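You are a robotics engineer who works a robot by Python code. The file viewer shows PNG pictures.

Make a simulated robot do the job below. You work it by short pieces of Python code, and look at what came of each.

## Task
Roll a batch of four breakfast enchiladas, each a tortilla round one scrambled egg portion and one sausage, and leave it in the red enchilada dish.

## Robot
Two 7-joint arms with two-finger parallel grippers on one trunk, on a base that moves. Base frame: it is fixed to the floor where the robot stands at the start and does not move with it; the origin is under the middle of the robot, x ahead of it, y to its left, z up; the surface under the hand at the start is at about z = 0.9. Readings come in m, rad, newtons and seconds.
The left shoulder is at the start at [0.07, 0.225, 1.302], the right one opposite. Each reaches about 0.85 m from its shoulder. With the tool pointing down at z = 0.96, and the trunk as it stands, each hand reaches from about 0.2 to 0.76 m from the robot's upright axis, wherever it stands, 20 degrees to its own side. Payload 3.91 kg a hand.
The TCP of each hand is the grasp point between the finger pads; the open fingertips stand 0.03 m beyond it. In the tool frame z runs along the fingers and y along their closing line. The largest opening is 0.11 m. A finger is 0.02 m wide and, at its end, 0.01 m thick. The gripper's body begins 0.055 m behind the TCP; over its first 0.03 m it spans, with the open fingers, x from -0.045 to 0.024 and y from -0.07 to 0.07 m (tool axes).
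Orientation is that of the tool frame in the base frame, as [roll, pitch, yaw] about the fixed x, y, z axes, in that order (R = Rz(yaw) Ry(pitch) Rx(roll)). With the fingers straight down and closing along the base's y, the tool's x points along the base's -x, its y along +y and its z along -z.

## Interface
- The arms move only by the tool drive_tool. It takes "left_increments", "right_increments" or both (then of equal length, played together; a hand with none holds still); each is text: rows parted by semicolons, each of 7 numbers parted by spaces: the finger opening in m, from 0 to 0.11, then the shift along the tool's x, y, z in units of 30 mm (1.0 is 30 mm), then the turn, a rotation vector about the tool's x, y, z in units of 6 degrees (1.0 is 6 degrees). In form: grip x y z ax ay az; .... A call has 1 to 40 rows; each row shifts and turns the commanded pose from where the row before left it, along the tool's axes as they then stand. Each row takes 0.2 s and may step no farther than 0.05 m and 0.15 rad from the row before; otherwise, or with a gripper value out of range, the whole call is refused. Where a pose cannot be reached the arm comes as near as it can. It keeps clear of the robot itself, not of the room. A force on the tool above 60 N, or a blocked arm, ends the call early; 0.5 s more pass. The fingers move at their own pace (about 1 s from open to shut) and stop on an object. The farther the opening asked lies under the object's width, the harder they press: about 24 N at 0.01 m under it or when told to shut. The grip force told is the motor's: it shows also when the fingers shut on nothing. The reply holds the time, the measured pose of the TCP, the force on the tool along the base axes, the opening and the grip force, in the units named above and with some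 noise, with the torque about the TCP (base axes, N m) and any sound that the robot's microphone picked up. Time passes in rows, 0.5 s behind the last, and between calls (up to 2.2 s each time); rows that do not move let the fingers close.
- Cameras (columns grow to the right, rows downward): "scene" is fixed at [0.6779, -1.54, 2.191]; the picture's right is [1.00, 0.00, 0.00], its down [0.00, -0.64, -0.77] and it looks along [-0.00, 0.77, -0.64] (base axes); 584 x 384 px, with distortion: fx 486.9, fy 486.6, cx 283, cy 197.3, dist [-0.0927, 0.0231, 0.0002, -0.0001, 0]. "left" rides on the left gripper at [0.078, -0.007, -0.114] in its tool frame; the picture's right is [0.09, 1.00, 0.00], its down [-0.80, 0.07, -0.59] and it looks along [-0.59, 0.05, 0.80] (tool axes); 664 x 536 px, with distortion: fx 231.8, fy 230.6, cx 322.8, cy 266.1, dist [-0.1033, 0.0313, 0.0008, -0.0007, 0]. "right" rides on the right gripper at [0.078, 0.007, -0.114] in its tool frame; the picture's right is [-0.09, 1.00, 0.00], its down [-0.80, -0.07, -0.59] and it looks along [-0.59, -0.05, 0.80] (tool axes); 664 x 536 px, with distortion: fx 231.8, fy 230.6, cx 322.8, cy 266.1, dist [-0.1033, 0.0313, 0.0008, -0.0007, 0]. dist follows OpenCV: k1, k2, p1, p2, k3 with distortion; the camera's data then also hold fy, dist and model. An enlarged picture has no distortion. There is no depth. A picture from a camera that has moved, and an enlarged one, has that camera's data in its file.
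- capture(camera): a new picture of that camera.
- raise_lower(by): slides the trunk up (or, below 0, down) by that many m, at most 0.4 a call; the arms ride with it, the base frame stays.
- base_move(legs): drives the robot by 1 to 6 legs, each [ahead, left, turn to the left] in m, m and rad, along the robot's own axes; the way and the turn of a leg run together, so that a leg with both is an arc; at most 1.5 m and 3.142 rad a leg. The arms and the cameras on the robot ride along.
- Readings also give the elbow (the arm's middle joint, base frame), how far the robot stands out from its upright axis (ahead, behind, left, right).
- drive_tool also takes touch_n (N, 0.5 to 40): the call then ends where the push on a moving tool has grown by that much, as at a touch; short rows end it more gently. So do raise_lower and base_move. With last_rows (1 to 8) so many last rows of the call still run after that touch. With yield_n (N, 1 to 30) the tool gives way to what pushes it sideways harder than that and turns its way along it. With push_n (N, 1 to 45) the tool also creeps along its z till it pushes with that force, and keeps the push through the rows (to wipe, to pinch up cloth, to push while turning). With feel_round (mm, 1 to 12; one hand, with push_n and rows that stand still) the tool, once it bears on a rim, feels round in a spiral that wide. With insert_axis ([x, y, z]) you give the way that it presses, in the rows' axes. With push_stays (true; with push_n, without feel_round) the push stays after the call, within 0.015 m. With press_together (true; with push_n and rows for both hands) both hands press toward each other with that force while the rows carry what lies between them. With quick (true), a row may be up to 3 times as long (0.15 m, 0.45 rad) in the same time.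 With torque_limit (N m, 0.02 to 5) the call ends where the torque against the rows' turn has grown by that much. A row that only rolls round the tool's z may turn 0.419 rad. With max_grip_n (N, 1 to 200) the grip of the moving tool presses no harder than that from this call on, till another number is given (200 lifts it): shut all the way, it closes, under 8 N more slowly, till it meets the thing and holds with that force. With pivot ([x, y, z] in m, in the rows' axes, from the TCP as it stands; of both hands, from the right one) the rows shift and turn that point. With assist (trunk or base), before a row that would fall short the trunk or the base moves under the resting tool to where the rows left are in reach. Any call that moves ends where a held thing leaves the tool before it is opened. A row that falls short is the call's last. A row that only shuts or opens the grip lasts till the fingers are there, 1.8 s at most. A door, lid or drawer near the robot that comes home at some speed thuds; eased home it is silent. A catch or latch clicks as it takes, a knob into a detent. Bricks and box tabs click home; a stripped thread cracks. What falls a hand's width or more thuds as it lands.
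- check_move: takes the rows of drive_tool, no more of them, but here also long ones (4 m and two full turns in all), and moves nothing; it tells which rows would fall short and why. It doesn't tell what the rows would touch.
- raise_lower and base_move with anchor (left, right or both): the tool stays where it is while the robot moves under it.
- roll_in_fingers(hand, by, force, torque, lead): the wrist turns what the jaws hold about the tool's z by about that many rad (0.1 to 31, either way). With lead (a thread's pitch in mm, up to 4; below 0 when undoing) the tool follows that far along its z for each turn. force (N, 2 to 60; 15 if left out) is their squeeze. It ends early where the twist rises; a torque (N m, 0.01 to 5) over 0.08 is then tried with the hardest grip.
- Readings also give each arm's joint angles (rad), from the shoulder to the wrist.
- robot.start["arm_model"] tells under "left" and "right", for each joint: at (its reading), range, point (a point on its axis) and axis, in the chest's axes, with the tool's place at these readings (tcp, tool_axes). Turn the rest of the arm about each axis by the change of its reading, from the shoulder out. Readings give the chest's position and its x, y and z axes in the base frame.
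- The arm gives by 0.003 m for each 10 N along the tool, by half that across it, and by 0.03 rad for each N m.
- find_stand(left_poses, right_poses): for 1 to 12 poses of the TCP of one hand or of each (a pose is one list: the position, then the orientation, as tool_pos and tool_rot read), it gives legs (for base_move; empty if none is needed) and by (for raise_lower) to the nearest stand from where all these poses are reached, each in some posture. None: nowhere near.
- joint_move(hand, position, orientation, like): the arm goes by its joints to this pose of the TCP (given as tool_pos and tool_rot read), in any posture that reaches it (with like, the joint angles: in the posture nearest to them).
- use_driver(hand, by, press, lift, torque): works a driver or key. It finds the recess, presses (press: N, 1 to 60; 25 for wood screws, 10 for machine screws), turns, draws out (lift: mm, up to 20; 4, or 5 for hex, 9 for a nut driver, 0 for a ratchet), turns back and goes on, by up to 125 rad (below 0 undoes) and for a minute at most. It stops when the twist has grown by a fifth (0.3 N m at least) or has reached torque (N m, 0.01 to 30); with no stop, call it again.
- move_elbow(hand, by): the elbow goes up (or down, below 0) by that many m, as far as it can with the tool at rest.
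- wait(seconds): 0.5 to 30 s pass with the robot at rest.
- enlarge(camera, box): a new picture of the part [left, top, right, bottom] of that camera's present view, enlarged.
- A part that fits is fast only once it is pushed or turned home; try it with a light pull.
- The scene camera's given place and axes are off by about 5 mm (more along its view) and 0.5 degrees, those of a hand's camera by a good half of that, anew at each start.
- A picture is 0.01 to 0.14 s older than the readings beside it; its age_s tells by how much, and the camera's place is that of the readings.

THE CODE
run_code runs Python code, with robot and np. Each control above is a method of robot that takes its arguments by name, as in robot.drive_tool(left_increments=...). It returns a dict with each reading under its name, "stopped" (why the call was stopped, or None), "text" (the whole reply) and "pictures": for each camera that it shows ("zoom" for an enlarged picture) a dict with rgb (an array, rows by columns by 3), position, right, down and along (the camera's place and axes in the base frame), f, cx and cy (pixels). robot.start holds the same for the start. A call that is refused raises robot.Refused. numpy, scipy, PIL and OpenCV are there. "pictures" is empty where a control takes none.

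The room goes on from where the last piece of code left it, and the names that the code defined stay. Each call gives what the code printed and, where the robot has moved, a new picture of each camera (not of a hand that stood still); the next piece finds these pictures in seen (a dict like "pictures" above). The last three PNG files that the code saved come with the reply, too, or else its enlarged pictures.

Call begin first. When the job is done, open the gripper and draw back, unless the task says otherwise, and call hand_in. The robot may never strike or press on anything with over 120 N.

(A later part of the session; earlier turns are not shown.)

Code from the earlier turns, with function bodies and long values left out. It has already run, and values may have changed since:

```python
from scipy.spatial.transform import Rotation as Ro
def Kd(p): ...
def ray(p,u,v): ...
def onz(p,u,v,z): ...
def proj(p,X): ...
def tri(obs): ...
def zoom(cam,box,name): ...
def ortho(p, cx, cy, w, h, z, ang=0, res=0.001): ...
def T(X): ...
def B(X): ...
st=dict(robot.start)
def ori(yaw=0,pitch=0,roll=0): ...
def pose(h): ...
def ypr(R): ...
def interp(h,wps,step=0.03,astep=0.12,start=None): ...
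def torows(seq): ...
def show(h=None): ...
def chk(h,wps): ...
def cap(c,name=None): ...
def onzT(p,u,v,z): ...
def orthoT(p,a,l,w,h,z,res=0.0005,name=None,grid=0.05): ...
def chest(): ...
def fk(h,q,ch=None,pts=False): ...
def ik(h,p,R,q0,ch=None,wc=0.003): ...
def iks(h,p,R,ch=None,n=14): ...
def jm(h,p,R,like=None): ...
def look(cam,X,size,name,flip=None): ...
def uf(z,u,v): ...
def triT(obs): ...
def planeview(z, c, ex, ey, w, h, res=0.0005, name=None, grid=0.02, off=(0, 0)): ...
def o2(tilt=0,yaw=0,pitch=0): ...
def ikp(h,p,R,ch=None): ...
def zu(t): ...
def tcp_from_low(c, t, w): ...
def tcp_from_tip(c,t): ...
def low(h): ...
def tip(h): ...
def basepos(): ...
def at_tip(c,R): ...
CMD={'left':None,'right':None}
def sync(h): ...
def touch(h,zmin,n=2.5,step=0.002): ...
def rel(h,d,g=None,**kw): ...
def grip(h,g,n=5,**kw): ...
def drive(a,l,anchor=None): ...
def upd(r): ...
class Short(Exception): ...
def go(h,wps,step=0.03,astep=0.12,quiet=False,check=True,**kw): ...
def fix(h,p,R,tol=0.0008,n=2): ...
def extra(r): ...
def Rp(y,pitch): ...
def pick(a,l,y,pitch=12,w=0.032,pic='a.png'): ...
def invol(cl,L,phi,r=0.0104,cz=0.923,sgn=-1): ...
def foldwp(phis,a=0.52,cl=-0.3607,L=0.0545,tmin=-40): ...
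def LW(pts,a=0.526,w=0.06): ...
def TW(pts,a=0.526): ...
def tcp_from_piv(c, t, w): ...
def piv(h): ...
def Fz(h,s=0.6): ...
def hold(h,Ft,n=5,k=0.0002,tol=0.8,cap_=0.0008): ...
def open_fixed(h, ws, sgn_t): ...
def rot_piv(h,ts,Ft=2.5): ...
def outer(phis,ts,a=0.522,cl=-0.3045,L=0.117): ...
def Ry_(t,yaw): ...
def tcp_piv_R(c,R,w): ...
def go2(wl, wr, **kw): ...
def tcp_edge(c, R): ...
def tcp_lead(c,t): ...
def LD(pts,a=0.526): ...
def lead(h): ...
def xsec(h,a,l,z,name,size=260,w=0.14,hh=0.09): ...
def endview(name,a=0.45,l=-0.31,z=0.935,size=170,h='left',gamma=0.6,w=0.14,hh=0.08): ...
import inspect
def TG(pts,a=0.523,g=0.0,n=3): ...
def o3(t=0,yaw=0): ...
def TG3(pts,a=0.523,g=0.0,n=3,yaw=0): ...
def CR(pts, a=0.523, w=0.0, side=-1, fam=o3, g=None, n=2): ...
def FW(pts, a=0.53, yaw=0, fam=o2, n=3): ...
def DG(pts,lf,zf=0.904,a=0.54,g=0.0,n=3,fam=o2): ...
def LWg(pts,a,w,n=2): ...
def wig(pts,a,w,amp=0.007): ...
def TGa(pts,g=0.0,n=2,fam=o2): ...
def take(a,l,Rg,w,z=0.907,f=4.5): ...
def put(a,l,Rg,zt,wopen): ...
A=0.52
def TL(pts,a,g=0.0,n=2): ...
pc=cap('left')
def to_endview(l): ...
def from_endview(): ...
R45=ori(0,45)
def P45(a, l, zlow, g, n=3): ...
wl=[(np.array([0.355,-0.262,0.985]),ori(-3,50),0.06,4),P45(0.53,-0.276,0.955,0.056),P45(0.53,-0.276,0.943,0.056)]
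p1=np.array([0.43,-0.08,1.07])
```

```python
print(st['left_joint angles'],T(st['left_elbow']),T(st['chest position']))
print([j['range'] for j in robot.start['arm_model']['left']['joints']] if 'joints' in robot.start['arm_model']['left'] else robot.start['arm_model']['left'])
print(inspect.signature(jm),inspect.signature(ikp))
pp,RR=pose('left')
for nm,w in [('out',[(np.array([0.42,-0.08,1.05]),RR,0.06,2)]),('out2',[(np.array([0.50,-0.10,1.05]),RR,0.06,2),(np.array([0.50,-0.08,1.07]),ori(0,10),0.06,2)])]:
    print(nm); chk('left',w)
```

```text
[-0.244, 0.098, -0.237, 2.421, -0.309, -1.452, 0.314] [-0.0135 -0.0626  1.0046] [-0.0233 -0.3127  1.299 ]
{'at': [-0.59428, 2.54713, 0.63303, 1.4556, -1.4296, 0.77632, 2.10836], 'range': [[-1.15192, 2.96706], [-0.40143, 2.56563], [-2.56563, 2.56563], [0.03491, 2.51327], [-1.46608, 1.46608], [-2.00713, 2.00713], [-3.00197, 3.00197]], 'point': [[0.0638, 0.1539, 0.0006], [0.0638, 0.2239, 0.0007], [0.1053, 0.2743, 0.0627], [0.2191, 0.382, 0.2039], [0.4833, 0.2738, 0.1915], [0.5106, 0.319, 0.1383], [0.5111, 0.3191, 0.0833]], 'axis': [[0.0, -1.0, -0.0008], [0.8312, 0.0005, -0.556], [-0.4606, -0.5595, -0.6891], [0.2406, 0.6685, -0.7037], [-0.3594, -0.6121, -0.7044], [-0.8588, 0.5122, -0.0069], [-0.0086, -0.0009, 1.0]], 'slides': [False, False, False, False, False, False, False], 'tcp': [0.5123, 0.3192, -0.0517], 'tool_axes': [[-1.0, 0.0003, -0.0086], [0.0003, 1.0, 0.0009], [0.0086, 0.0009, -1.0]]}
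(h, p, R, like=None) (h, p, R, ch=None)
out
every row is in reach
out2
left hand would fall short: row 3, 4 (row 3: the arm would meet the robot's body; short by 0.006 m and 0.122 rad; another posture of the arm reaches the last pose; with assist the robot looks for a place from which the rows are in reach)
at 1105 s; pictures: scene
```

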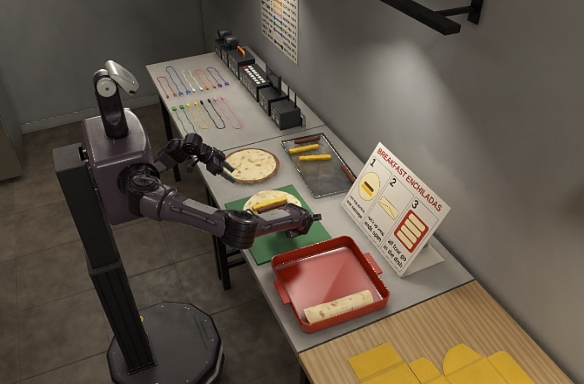

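```python
go('left',[(np.array([0.47,-0.07,1.09]),RR,0.06,2)])
r=robot.move_elbow(hand='left',by=0.35); upd(r); CMD['left']=None
print(r['stopped'],st['left_joint angles'],T(st['left_elbow'])); show('left'); show('right')
p1=np.array([0.45,-0.07,1.08])
c=chk('left',[(p1,ori(0,10),0.06,2),(p1,ori(-90),0.06,2),(p1,ori(-179.9),0.06,2)])
```

```text
left [ 0.4701 -0.0691  1.0867] [-15.2  40.1  -0.1] F [-0.8 -0.2 -0.5] w 0.0598 gf 0.1 t 1107.6
None [0.244, 0.305, -0.253, 2.185, 1.452, -1.89, -1.276] [ 0.1274 -0.      1.0262]
left [ 0.4698 -0.0687  1.0863] [-15.3  40.2   0.2] F [0.5 0.4 0.1] w 0.0598 gf 0.1 t 1109.1
right [ 0.5208 -0.4547  0.9475] [-179.8   -0.1  -52.3] F [-0.7  0.4  0.1] w 0.0017 gf 9.8 t 1109.1
left hand would fall short: row 1, 2, 3, 4, 5, 6, 7, 8, 9, 10 (row 1: the arm would meet the robot's body; short by 0.007 m and 0.192 rad; another posture of the arm reaches the last pose; with assist the robot looks for a place from which the rows are in reach)
at 1109 s; pictures: scene, left
```

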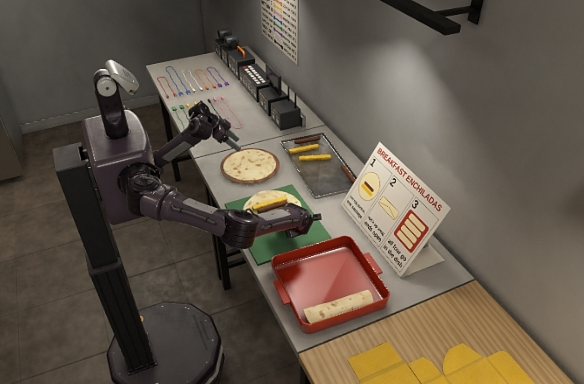

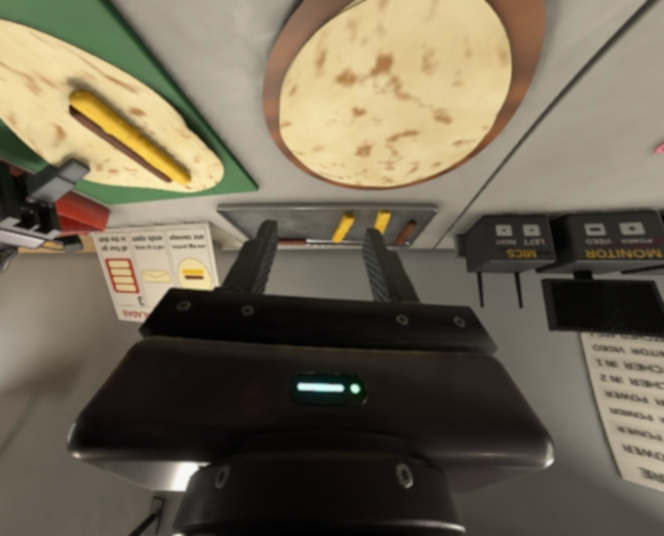

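```python
pp,RR=pose('left')
go('left',[(np.array([0.45,-0.05,1.20]),RR,0.06,2)])
r=jm('left',np.array([0.45,-0.05,1.20]),o2(0),like=[1.7,0.2,-2.1,1.3,-1.1,0.4,-0.6])
print(st['left_joint angles'],T(st['left_elbow'])); show('left'); show('right')
```

```text
Traceback (most recent call last):
  File "code164", line 3, in <module>
    go('left',[(np.array([0.45,-0.05,1.20]),RR,0.06,2)])
    ~~^^^^^^^^^^^^^^^^^^^^^^^^^^^^^^^^^^^^^^^^^^^^^^^^^^
  File "code38", line 20, in go
    CMD[h]=seq[i][:2]; raise Short(c)
                       ^^^^^^^^^^^^^^
Short: left hand would fall short: row 2, 3, 4 (row 2: the arm would meet the robot's body; short by 0.004 m and 0.0 rad; another posture of the arm reaches the last pose; with assist the robot looks for a place from which the rows are in reach)
at 1110 s; pictures: scene
```

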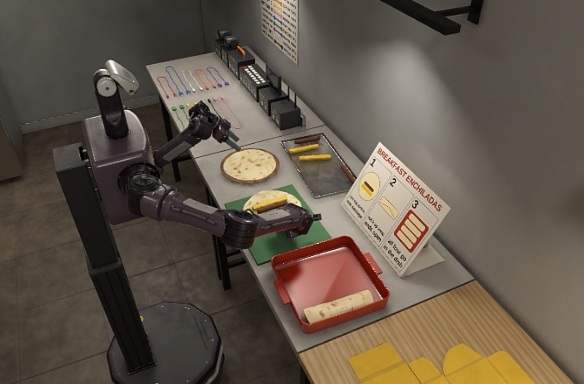

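```python
r=jm('left',np.array([0.46,-0.05,1.16]),o2(0),like=[1.7,0.2,-2.1,1.3,-1.1,0.4,-0.6])
print(st['left_joint angles'],T(st['left_elbow'])); show('left'); show('right')
```

```text
None [] [2.356, 0.763, -2.243, 1.766, -1.384, 0.508, -0.71]
left [ 0.4604 -0.05    1.1596] [-179.9   -0.2   -0. ] F [-0.4  0.3 -0.5] w 0.0598 gf 0.0 t 1116.4
[2.356, 0.763, -2.243, 1.766, -1.384, 0.508, -0.71] [0.2099 0.1118 1.4543]
left [ 0.4604 -0.05    1.1596] [-179.9   -0.2   -0. ] F [-0.4  0.3 -0.5] w 0.0598 gf 0.0 t 1116.4
right [ 0.5207 -0.4547  0.9474] [-179.8   -0.1  -52.3] F [0.3 0.3 0.1] w 0.0017 gf 9.7 t 1116.4
at 1116 s; pictures: scene, left
```

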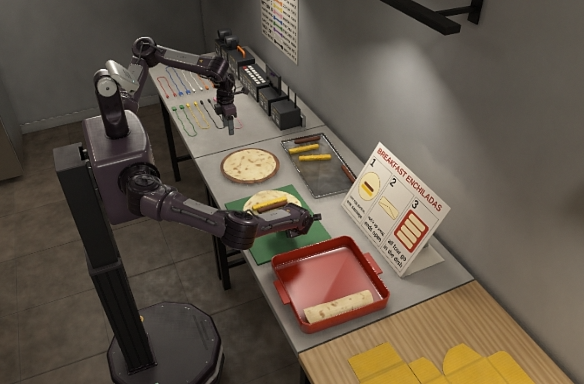

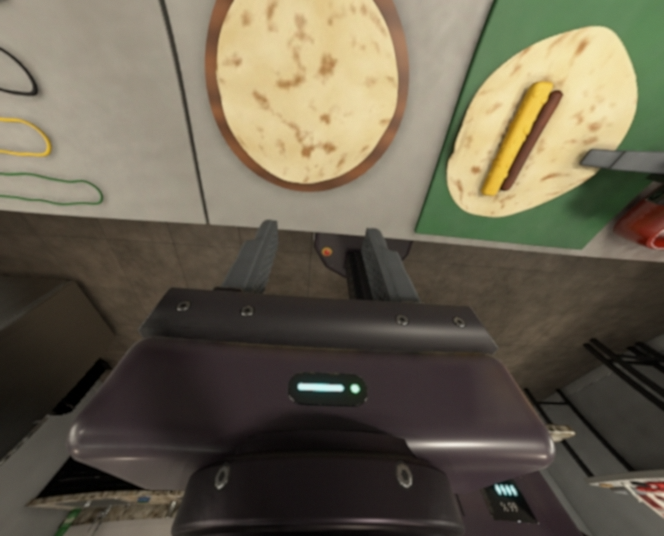

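```python
go('left',[(np.array([0.40,-0.07,1.07]),o2(0),0.06,2)])
drive(0.11,-0.41,anchor='right')
go('left',[(np.array([0.50,-0.245,1.03]),o2(0),0.06,2)])
print(st['left_joint angles'])
pc=cap('left'); orthoT(pc,0.53,-0.29,0.20,0.24,0.918,res=0.0003,name='b.png',grid=0.02)
```

```text
Traceback (most recent call last):
  File "code166", line 2, in <module>
    go('left',[(np.array([0.40,-0.07,1.07]),o2(0),0.06,2)])
    ~~^^^^^^^^^^^^^^^^^^^^^^^^^^^^^^^^^^^^^^^^^^^^^^^^^^^^^
  File "code38", line 20, in go
    CMD[h]=seq[i][:2]; raise Short(c)
                       ^^^^^^^^^^^^^^
Short: left hand would fall short: row 23, 24, 25 (row 23: joint 3, 7 at its end (1 is at the shoulder); short by 0.003 m and 0.105 rad; another posture of the arm reaches the last pose; with assist the robot looks for a place from which the rows are in reach)
at 1116 s; pictures: scene
```

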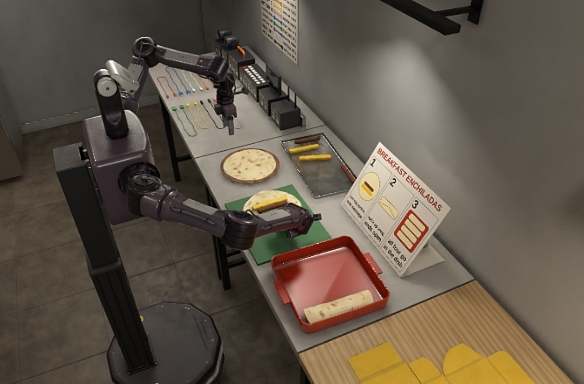

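```python
_go=go
def go(h,wps,**kw):
    if CMD.get(h) is not None:
        pm,Rm=pose(h); pc_,Rc_=CMD[h]
        if np.linalg.norm(pm-pc_)>0.008 or Ro.from_matrix(Rm.T@Rc_).magnitude()>0.04:
            print('resync',h); CMD[h]=None
    return _go(h,wps,**kw)
go('left',[(np.array([0.40,-0.07,1.07]),o2(0),0.06,2)])
drive(0.11,-0.41,anchor='right')
go('left',[(np.array([0.50,-0.245,1.03]),o2(0),0.06,2)])
print(st['left_joint angles'])
pc=cap('left'); orthoT(pc,0.53,-0.29,0.20,0.24,0.918,res=0.0003,name='b.png',grid=0.02)
```

```text
resync left
left [ 0.3999 -0.0699  1.0705] [-179.9    0.3   -0.2] F [ 0.3 -0.3  0.4] w 0.0598 gf 0.0 t 1118.8
None [] (array([ 0.1078, -0.4057]), 0.008000000000000007)
left [ 0.5379 -0.1637  1.0701] [-179.9    0.3   -0.2] F [-0.2  0.3  0.4] w 0.0598 gf 0.0 t 1122.6
right [ 0.5216 -0.4547  0.9475] [-179.8   -0.1  -52.3] F [0.7 0.  0.2] w 0.0017 gf 10.4 t 1122.6
left [ 0.5004 -0.2477  1.0293] [180.   -0.   -0.3] F [ 0.5 -0.  -0.6] w 0.0598 gf 0.2 t 1124.4
[2.096, 0.686, -2.183, 2.164, -1.14, 0.185, -0.18]
at 1124 s; pictures: scene, left, b.png
```

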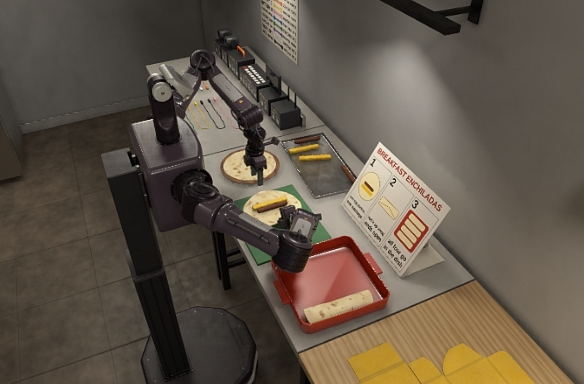

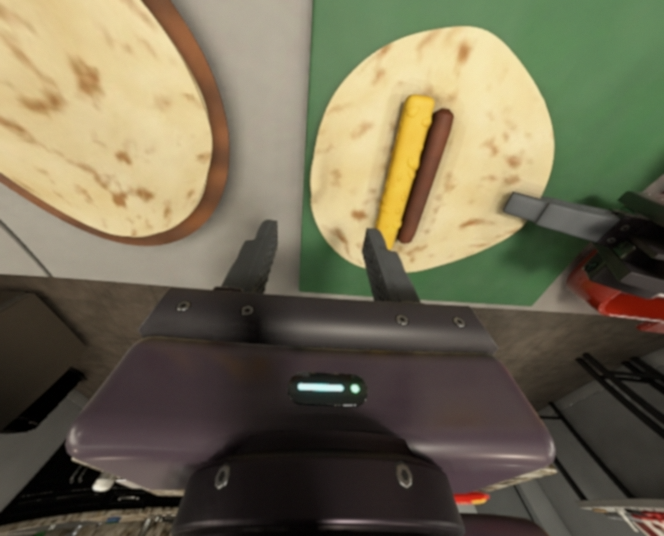

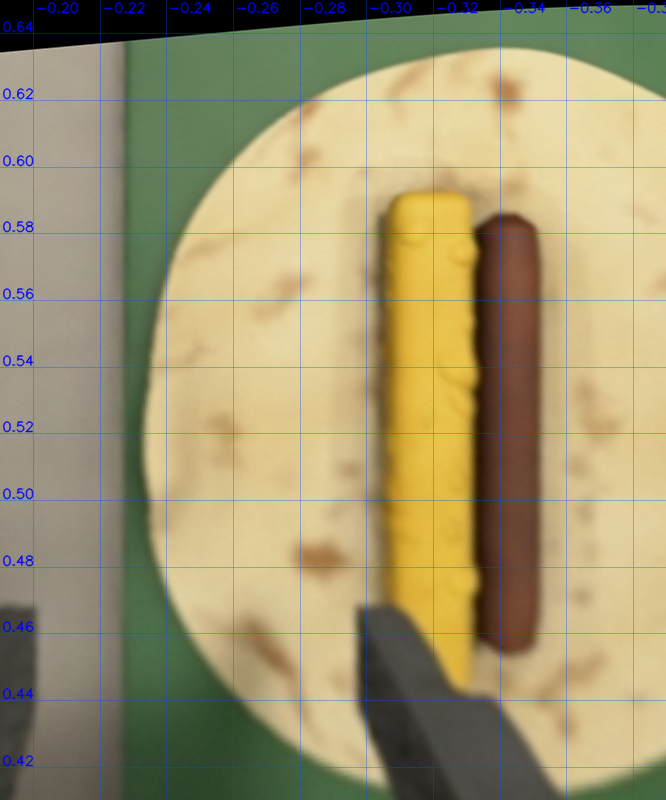

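```python
go('left',[(np.array([0.52,-0.20,1.0]),o2(-35),0.06,3)]+LWg([(-0.218,0.93,-35),(-0.221,0.9142,-35)],A,0.06),step=0.015)
w=LWg([(-0.221,0.9142,-35)],A,0.06)[0]; fix('left',w[0],w[1])
go('left',LWg([(-0.229,0.9142,-35),(-0.236,0.919,-36)],A,0.06),step=0.002,touch_n=3)
print(low('left'))
look('left',np.array([A,-0.235,0.92]),100,'a.png')
go('left',LWg([(-0.239,0.923,-45),(-0.241,0.928,-55),(-0.246,0.934,-58),(-0.250,0.936,-58)],A,0.06),step=0.002,astep=0.06,touch_n=3)
look('left',np.array([A,-0.25,0.93]),110,'b.png')
```

```text
left [ 0.5198 -0.2293  0.9552] [-179.9   -0.    35. ] F [ 0.6 -1.5 -0.9] w 0.0598 gf 0.0 t 1127.8
left [ 0.5208 -0.2407  0.9595] [180.    0.1  36. ] F [ 0.2  0.  -0.5] w 0.0598 gf 0.1 t 1132.2
[ 0.5208 -0.2341  0.9177]
left [ 0.5198 -0.2395  0.9752] [179.9  -0.2  58.1] F [-0.2 -0.4  0.2] w 0.0598 gf 0.1 t 1135.3
at 1135 s; pictures: scene, left, a.png, b.png
```

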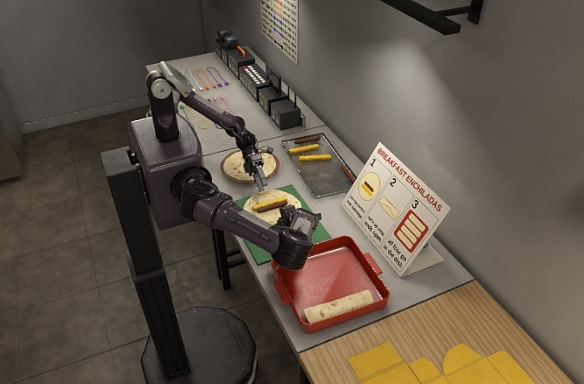

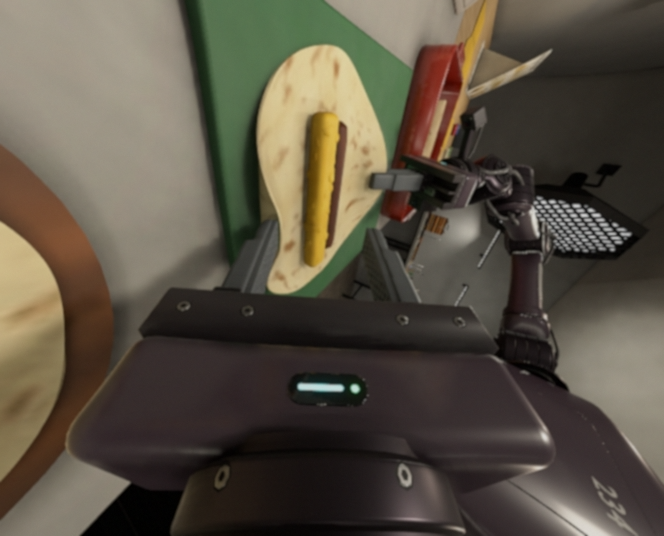

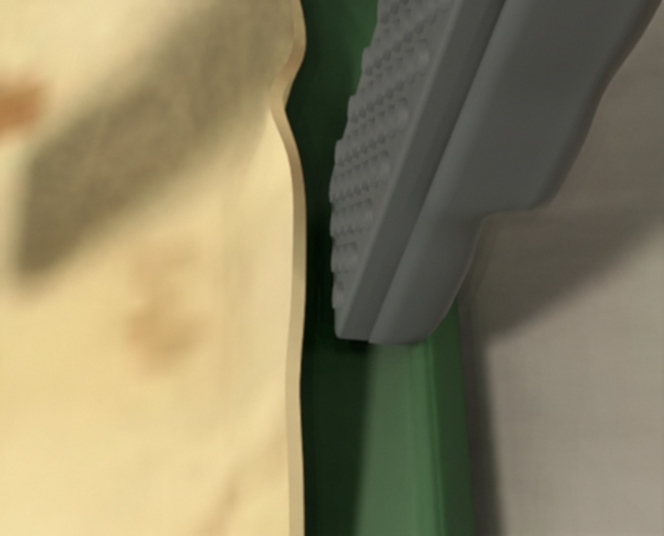

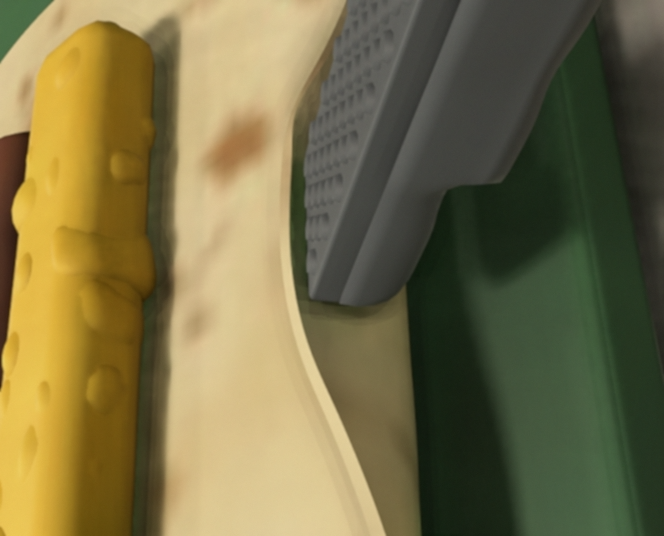

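```python
go('left',wig([(-0.255,0.935,-59),(-0.260,0.934,-60),(-0.264,0.933,-60),(-0.268,0.932,-60),(-0.271,0.931,-60),(-0.273,0.930,-60),(-0.274,0.930,-60)],A,0.06,amp=0.006),step=0.004)
look('left',np.array([A,-0.27,0.935]),120,'a.png'); look('right',np.array([A,-0.27,0.94]),110,'b.png')
ws=LWg([(-0.273,0.930,-52),(-0.272,0.930,-45)],A,0.06)
for w_ in [0.05,0.04,0.03,0.02,0.012]: ws+=LWg([(-0.272,0.930,-45)],A,w_,n=3)
go('left',ws,step=0.005,astep=0.06)
look('left',np.array([A,-0.265,0.935]),120,'c.png')
```

```text
left [ 0.52   -0.2621  0.9697] [179.8  -0.   59.8] F [-0.4 -0.2 -0.1] w 0.0598 gf 0.1 t 1140.4
left [ 0.5201 -0.2539  0.9526] [179.9   0.1  44.9] F [-0.1  0.6 -0.4] w 0.0116 gf 0.0 t 1145.1
at 1145 s; pictures: scene, left, a.png, b.png, c.png
```

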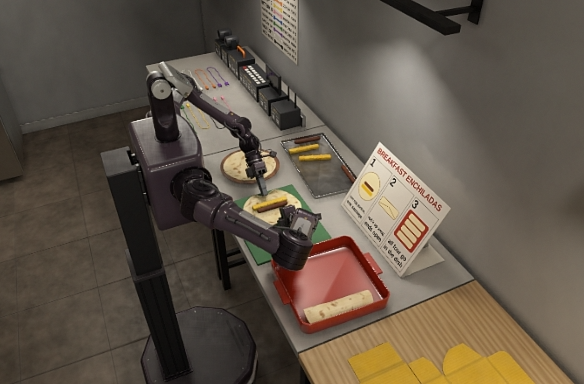

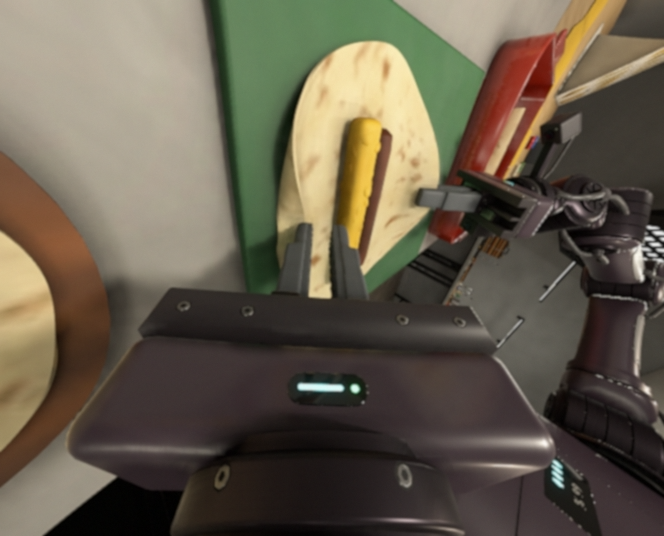

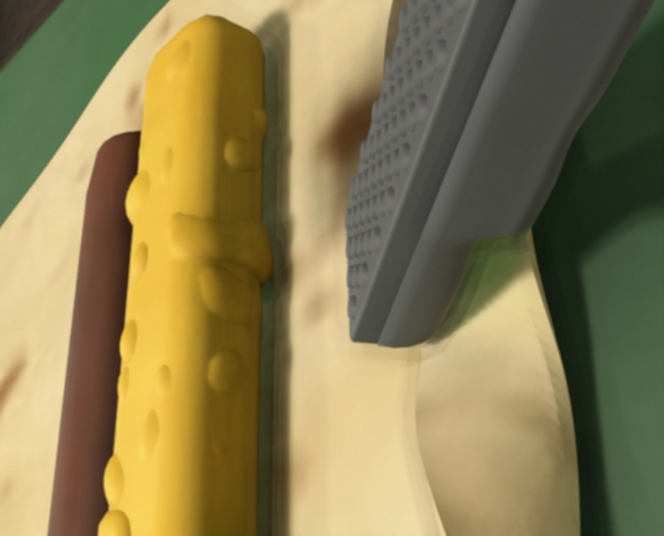

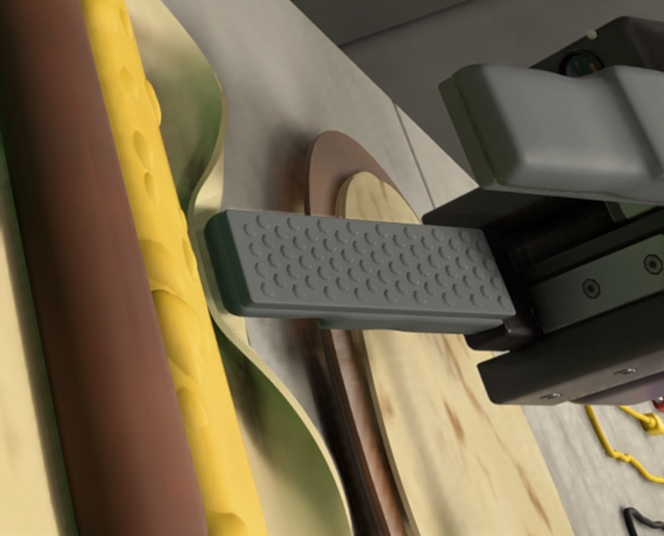

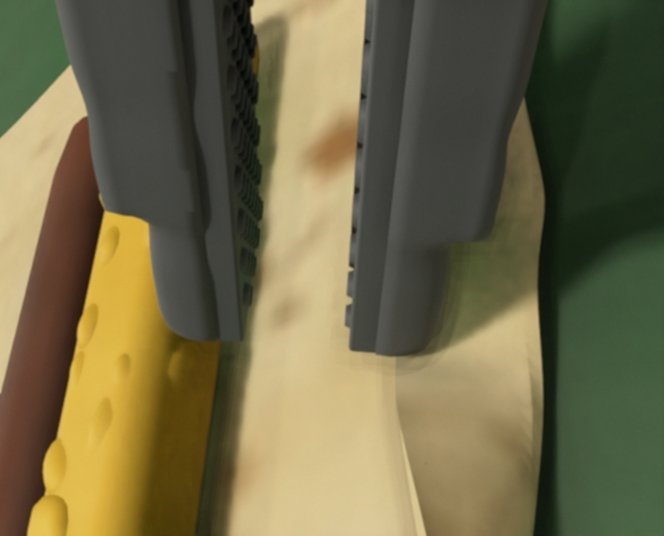

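```python
go('left',LWg([(-0.270,0.934,-45),(-0.258,0.942,-45),(-0.235,0.945,-45)],A,0.012),step=0.004)
look('left',np.array([A,-0.255,0.925]),130,'a.png'); look('right',np.array([A,-0.255,0.93]),110,'b.png')
go('left',[(np.array([0.50,-0.245,1.03]),o2(0),0.06,2)])
pc=cap('left'); orthoT(pc,0.53,-0.29,0.20,0.24,0.918,res=0.0003,name='c.png',grid=0.02)
```

```text
left [ 0.5206 -0.2169  0.9683] [179.9   0.1  44.9] F [-0.2  0.4  0.5] w 0.0116 gf 0.0 t 1147.9
left [ 0.5004 -0.2455  1.0289] [179.7  -0.2   0. ] F [-0.4 -0.4 -0.1] w 0.0602 gf 0.0 t 1149.9
at 1150 s; pictures: scene, left, a.png, b.png, c.png
```

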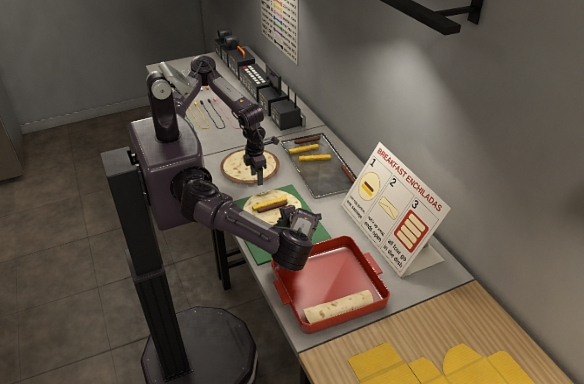

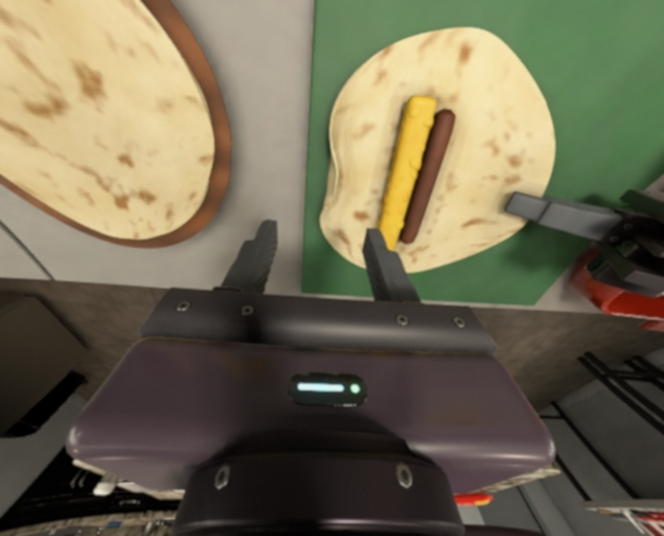

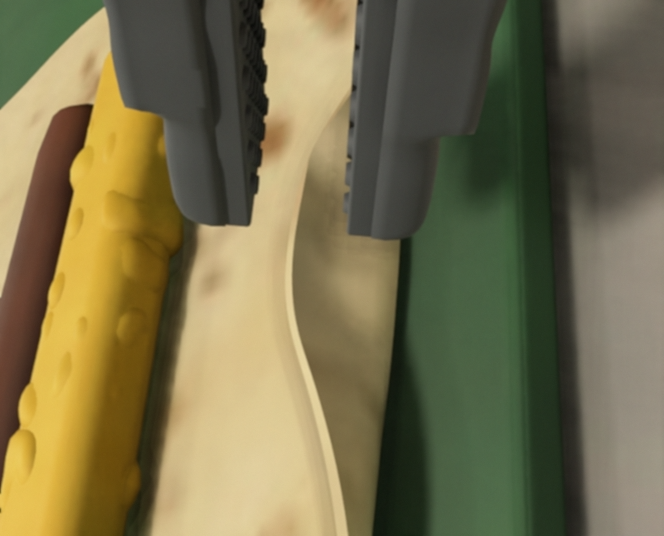

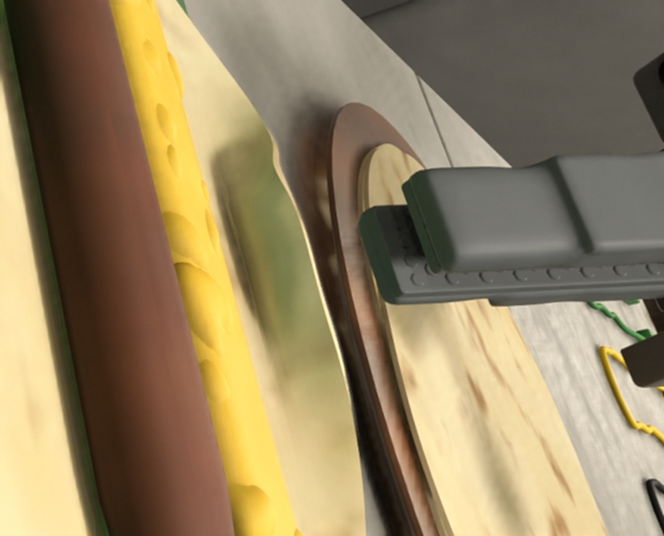

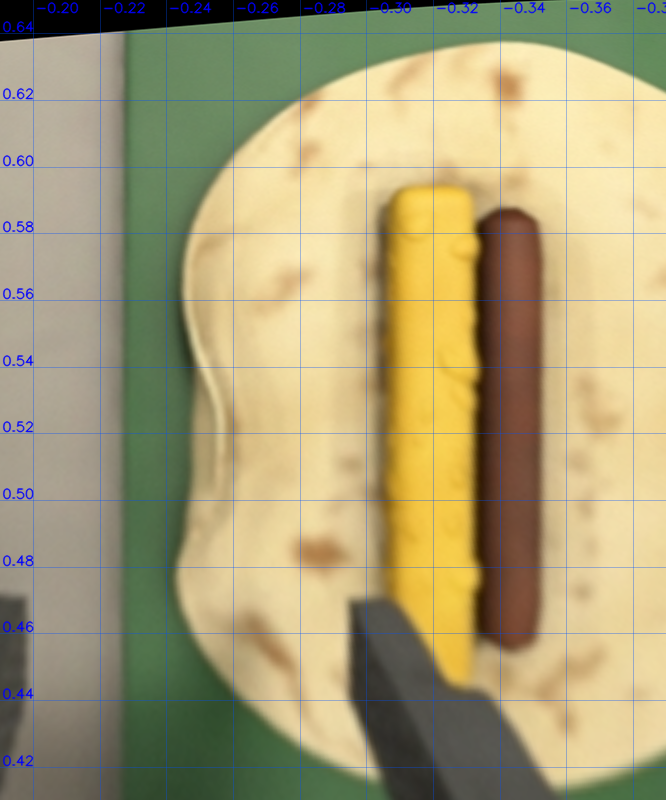

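```python
go('left',TL([(-0.35,0.985,0)],0.519,n=7)+TL([(-0.369,0.96,0),(-0.369,0.922,0)],0.519),step=0.015)
w=TL([(-0.369,0.9185,0)],0.519)[0]; go('left',[w]); fix('left',w[0],w[1])
go('left',TL([(-0.315,0.918,0)],0.519),step=0.003,touch_n=4)
go('left',TL([(-0.321,0.92,0),(-0.32,0.98,0)],0.519)+[(np.array([0.50,-0.25,1.03]),o2(0),0.06,2)],step=0.015)
pc=cap('left'); orthoT(pc,0.53,-0.29,0.20,0.24,0.925,res=0.0003,name='c.png',grid=0.02)
print(tip('right'))
```

```text
left [ 0.5187 -0.3666  0.9513] [179.7  -0.   -0.4] F [ 1.1 -0.5 -0.3] w 0.0001 gf 18.2 t 1153.8
left [ 0.5177 -0.3678  0.948 ] [179.7  -0.   -0.4] F [ 0.   0.3 -0.9] w 0.0001 gf 17.9 t 1154.5
left [ 0.5192 -0.3158  0.9461] [-179.8    0.5    0.1] F [-0.6 -0.7  0.4] w 0.0001 gf 17.8 t 1161.3
left [ 0.5025 -0.2499  1.0289] [180.    0.4   0.1] F [ 0.3  0.4 -0.3] w 0.0598 gf 0.1 t 1164.6
[ 0.5217 -0.4304  0.9284]
at 1165 s; pictures: scene, left, c.png
```

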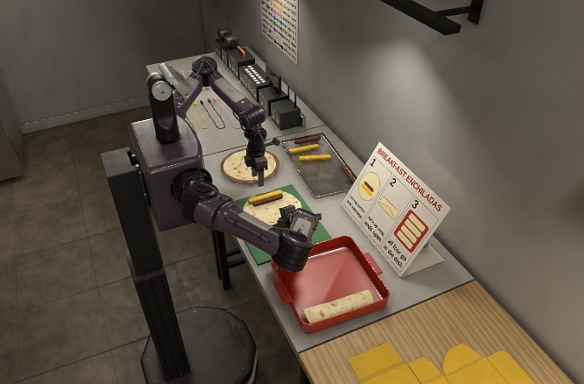

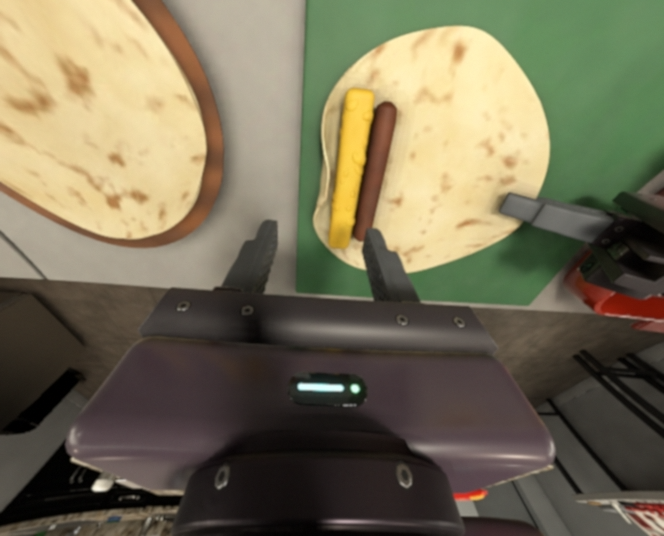

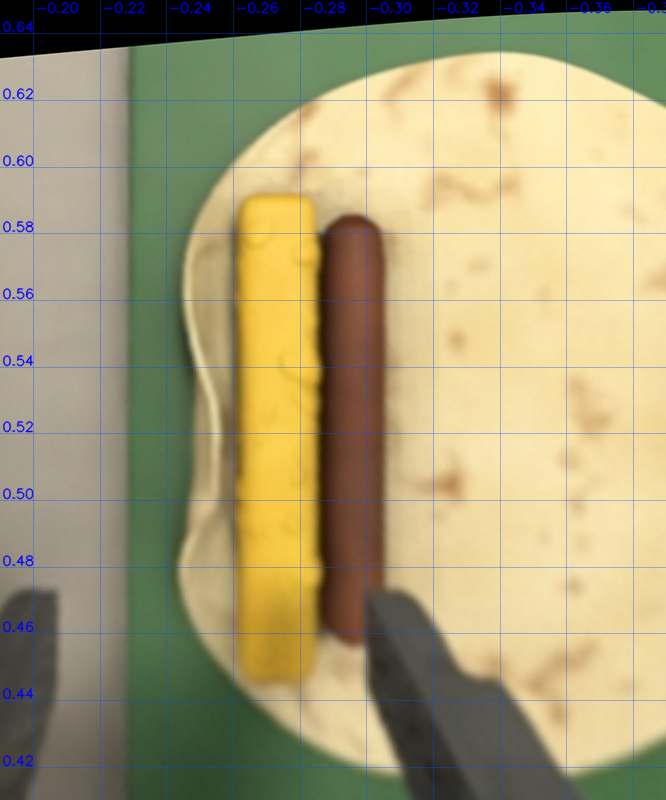

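```python
print(st['stands out'])
go('left',[(np.array([0.50,-0.22,1.09]),o2(0),0.06,2)])
drive(0.0,-0.12,anchor='right')
print(st['stands out'])
def OW(phis,ts,a,cl,L): return [(p_,R_,0.0,2) for p_,R_ in outer(phis,ts,a=a,cl=cl,L=L)]
Wo=OW([15,30,45,60,75,90,105,120,135,150],[52,50,44,30,15,0,-15,-28,-38,-45],0.521,-0.296,0.133)+TL([(-0.201,0.962,-45),(-0.192,0.946,-45),(-0.187,0.942,-45)],0.521)
c=chk('right',Wo)
```

```text
[0.514, 0.265, 0.486, 0.536]
left [ 0.5009 -0.2205  1.087 ] [180.    0.4   0.1] F [-0.2 -0.7  0.2] w 0.0598 gf 0.1 t 1166.2
None [] (array([ 0.0031, -0.1181]), -0.0040000000000000036)
left [0.3993 0.067  1.0868] [179.5   0.4  -0. ] F [ 0.3 -0.3 -1.1] w 0.0598 gf 0.0 t 1173.3
right [ 0.5227 -0.4544  0.9458] [179.5   0.1 -52.3] F [-0.7  0.1  0.5] w 0.0017 gf 9.6 t 1173.3
[0.62, 0.265, 0.506, 0.546]
right hand would fall short: row 19, 20, 21, 22, 23, 24, 25, 26 (row 19: the arm would meet the robot's body; short by 0.015 m and 0.052 rad; the last pose is in reach with the trunk moved by 0.1 m; with assist the robot looks for a place from which the rows are in reach)
at 1173 s; pictures: scene, left
```

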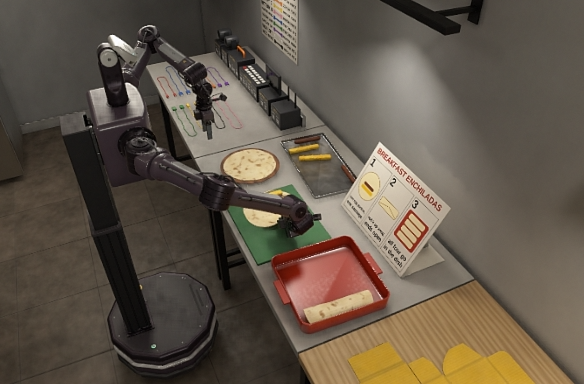

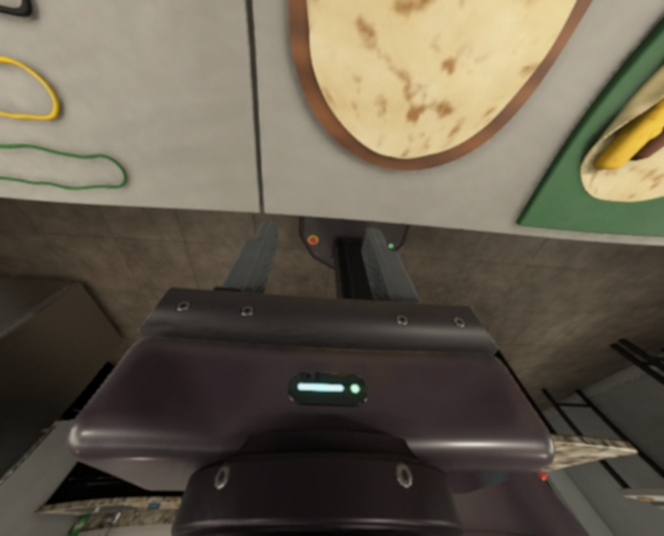

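```python
go('left',[(np.array([0.33,0.20,1.12]),o2(0),0.06,2)])
drive(0.09,-0.12,anchor='right')
for tm in [-45,-38,-30]:
    Wo=OW([15,30,45,60,75,90,105,120,135,150],[52,50,44,30,15,0,-12,max(-22,tm),max(-30,tm),max(-38,tm)],0.521,-0.296,0.133)+TL([(-0.201,0.962,tm),(-0.192,0.946,tm),(-0.187,0.942,tm),(-0.16,0.955,tm)],0.521)
    print(tm); c=chk('right',Wo)
```

```text
Traceback (most recent call last):
  File "code173", line 2, in <module>
    go('left',[(np.array([0.33,0.20,1.12]),o2(0),0.06,2)])
    ~~^^^^^^^^^^^^^^^^^^^^^^^^^^^^^^^^^^^^^^^^^^^^^^^^^^^^
  File "code167", line 8, in go
    return _go(h,wps,**kw)
  File "code38", line 20, in go
    CMD[h]=seq[i][:2]; raise Short(c)
                       ^^^^^^^^^^^^^^
Short: left hand would fall short: row 6 (row 6: joint 3, 5 at its end (1 is at the shoulder); short by 0.019 m and 0.0 rad; another posture of the arm reaches the last pose; with assist the robot looks for a place from which the rows are in reach)
at 1174 s; pictures: scene
```

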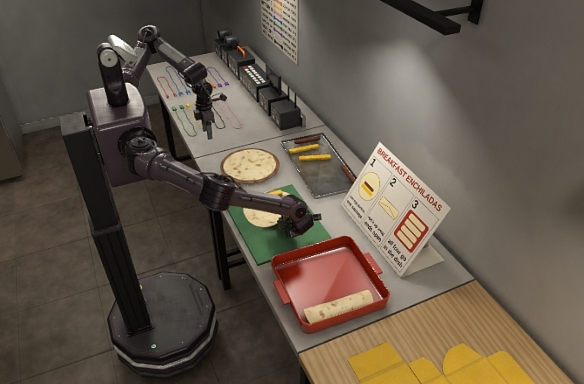

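```python
go('left',[(np.array([0.43,0.22,1.07]),o2(0),0.06,2)])
drive(0.09,-0.12,anchor='right')
for tm in [-45,-38,-30]:
    Wo=OW([15,30,45,60,75,90,105,120,135,150],[52,50,44,30,15,0,-12,max(-22,tm),max(-30,tm),max(-38,tm)],0.521,-0.296,0.133)+TL([(-0.201,0.962,tm),(-0.192,0.946,tm),(-0.187,0.942,tm),(-0.16,0.955,tm)],0.521)
    print(tm); c=chk('right',Wo)
```

```text
left [0.43   0.2213 1.0714] [179.9  -0.1   0. ] F [ 0.5  0.2 -0.1] w 0.0598 gf 0.0 t 1175.6
None [] (array([ 0.0969, -0.1164]), -0.0050000000000000044)
left [0.5147 0.2189 1.0703] [179.9  -0.1   0. ] F [-0.1 -0.3  0.9] w 0.0598 gf 0.1 t 1178.1
right [ 0.5199 -0.4531  0.9477] [179.5  -0.1 -52.3] F [ 0.9 -0.1  1.2] w 0.0017 gf 9.3 t 1178.1
-45
right hand would fall short: row 21, 22, 23, 27, 28 (row 21: the arm would meet the robot's body; short by 0.012 m and 0.052 rad; no clear posture reaches the last pose from here; it does with the base 0.0 m ahead and 0.1 to the left; it does with the tool turned by [0.244, 0.105, 0.0] rad about the base axes; with assist the robot looks for a place from which the rows are in reach)
-38
right hand would fall short: row 23, 24, 25, 27, 28 (row 23: the arm would meet the robot's body; short by 0.005 m and 0.0 rad; no clear posture reaches the last pose from here; it does with the base 0.071 m ahead and 0.071 to the left; it does with the tool turned by [0.244, 0.105, 0.0] rad about the base axes; with assist the robot looks for a place from which the rows are in reach)
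-30
every row is in reach
at 1178 s; pictures: scene, left
```

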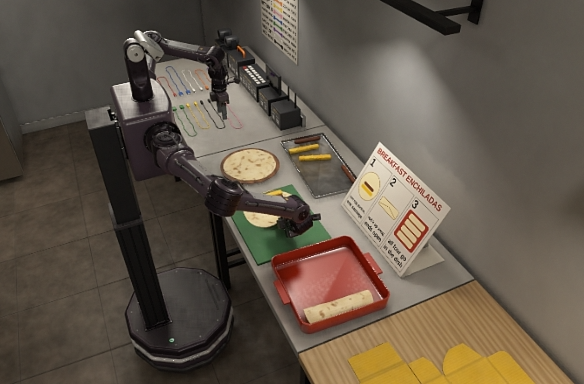

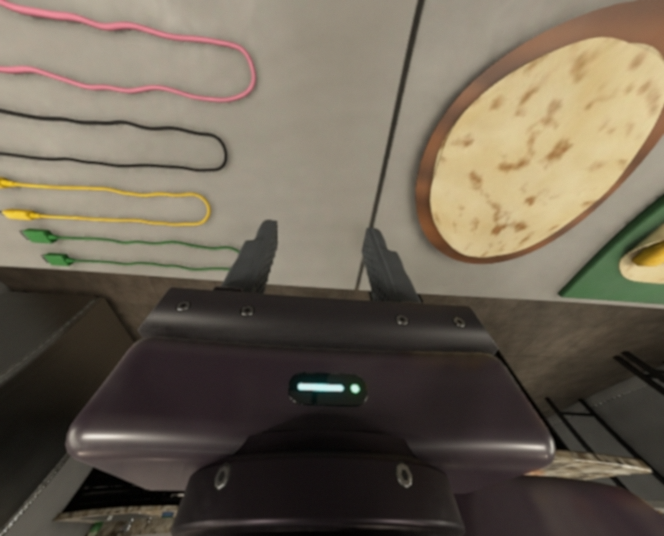

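```python
go('right',Wo[:6],step=0.01,astep=0.08)
look('left',np.array([0.52,-0.28,0.96]),130,'a.png')
go('right',Wo[6:10],step=0.008,astep=0.08)
look('left',np.array([0.52,-0.27,0.94]),110,'b.png'); look('scene',np.array([0.52,-0.28,0.94]),90,'c.png')
```

```text
right [ 0.5213 -0.3075  1.0697] [-179.9   -0.1    0. ] F [ 0.  -0.2  0.1] w 0.0017 gf 9.3 t 1184.3
right [ 0.5201 -0.1936  1.0093] [-179.9   -0.1   30. ] F [0.5 0.6 0. ] w 0.0018 gf 10.3 t 1189.7
at 1190 s; pictures: scene, right, a.png, b.png, c.png
```

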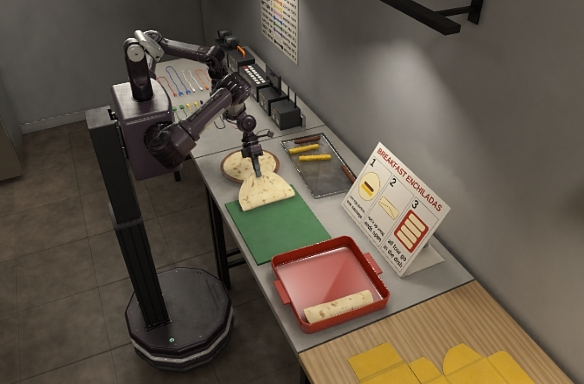

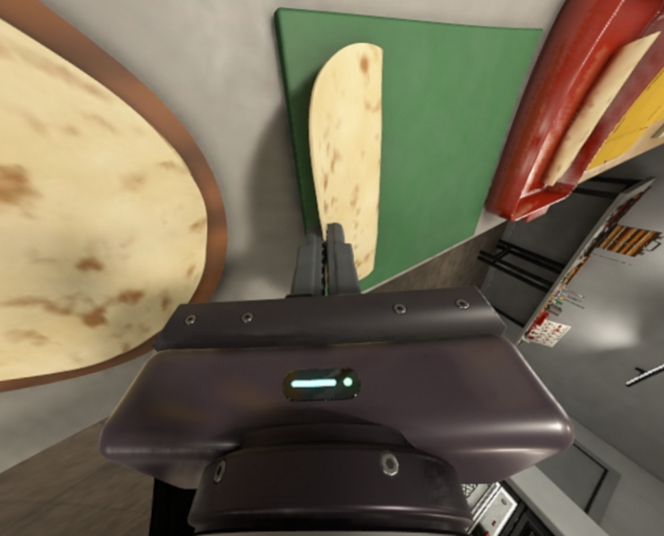

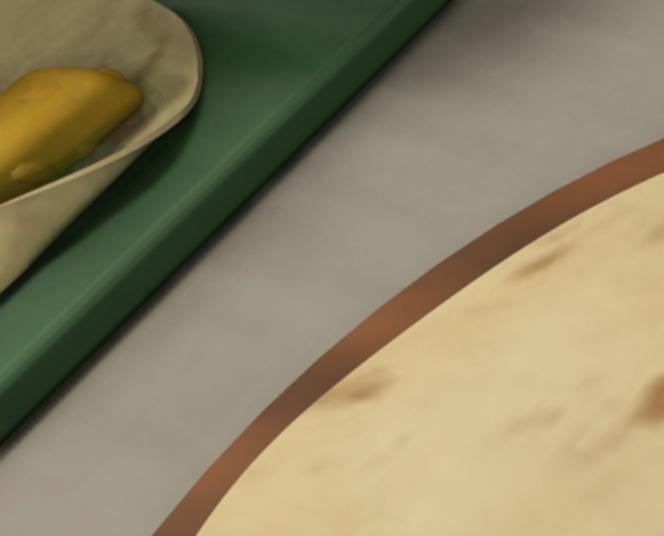

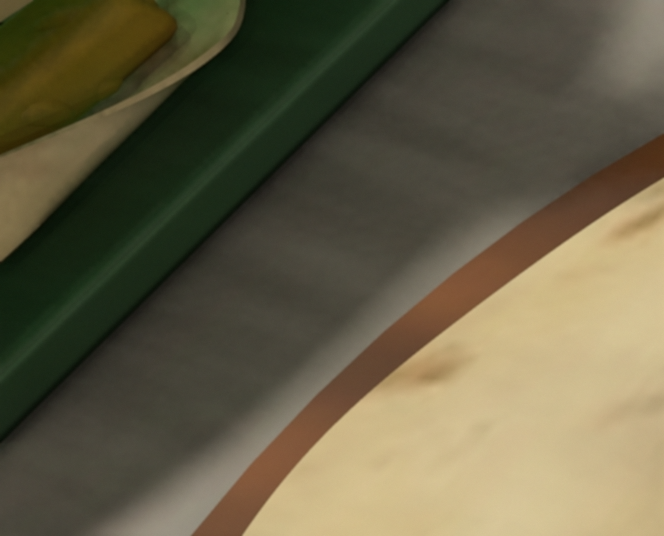

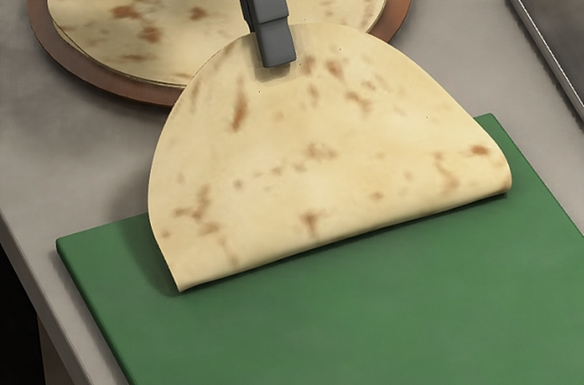

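```python
go('left',[(np.array([0.45,0.20,1.0]),o2(-30),0.11,2)])
look('left',np.array([0.50,-0.26,0.93]),110,'a.png')
pc=cap('right'); orthoT(pc,0.54,-0.28,0.16,0.24,0.925,res=0.0004,name='b.png',grid=0.02)
```

```text
left [0.4497 0.1998 0.9985] [179.9  -0.2  29.9] F [ 0.7  0.  -0.1] w 0.1097 gf 0.0 t 1191.7
at 1192 s; pictures: scene, left, a.png, b.png
```

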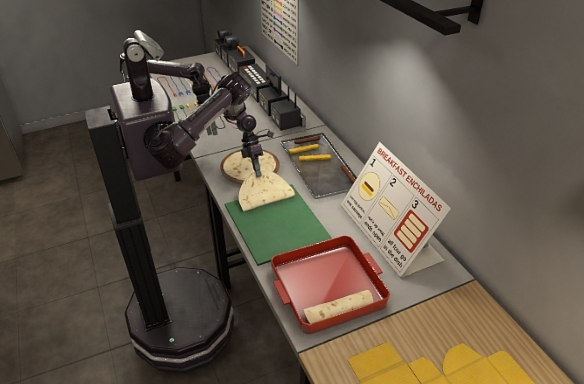

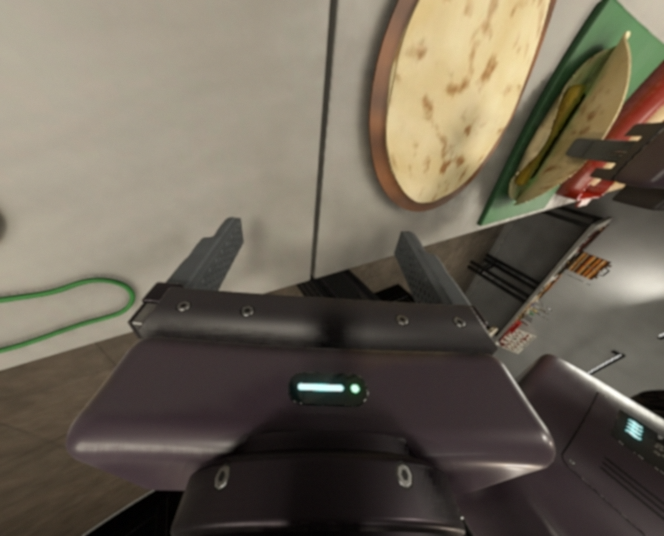

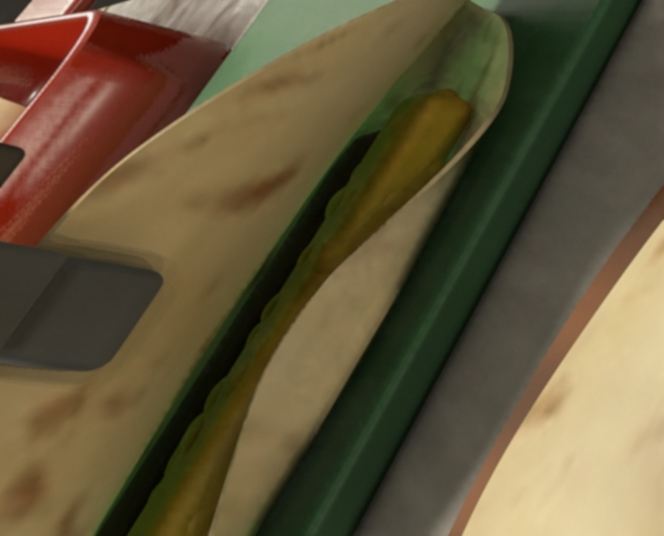

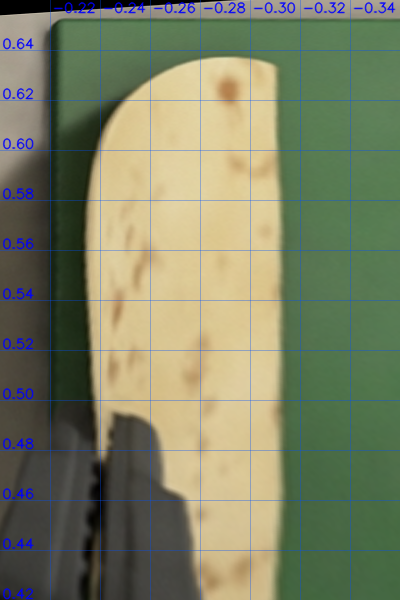

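```python
go('right',TL([(-0.200,0.964,-30),(-0.194,0.952,-30)],0.521),step=0.003)
pc=cap('right'); orthoT(pc,0.54,-0.26,0.16,0.24,0.925,res=0.0004,name='a.png',grid=0.02)
go('right',TL([(-0.187,0.947,-30)],0.521),step=0.002)
pc=cap('right'); orthoT(pc,0.54,-0.26,0.16,0.24,0.925,res=0.0004,name='b.png',grid=0.02)
look('left',np.array([0.50,-0.25,0.925]),110,'c.png')
```

```text
right [ 0.5214 -0.1805  0.9764] [-179.8    0.1   30.1] F [-0.4 -0.4  0.4] w 0.0022 gf 9.4 t 1195.0
right [ 0.5212 -0.1732  0.9718] [-179.9    0.1   30.1] F [-0.3  0.1 -1. ] w 0.0022 gf 10.5 t 1196.3
at 1196 s; pictures: scene, right, a.png, b.png, c.png
```

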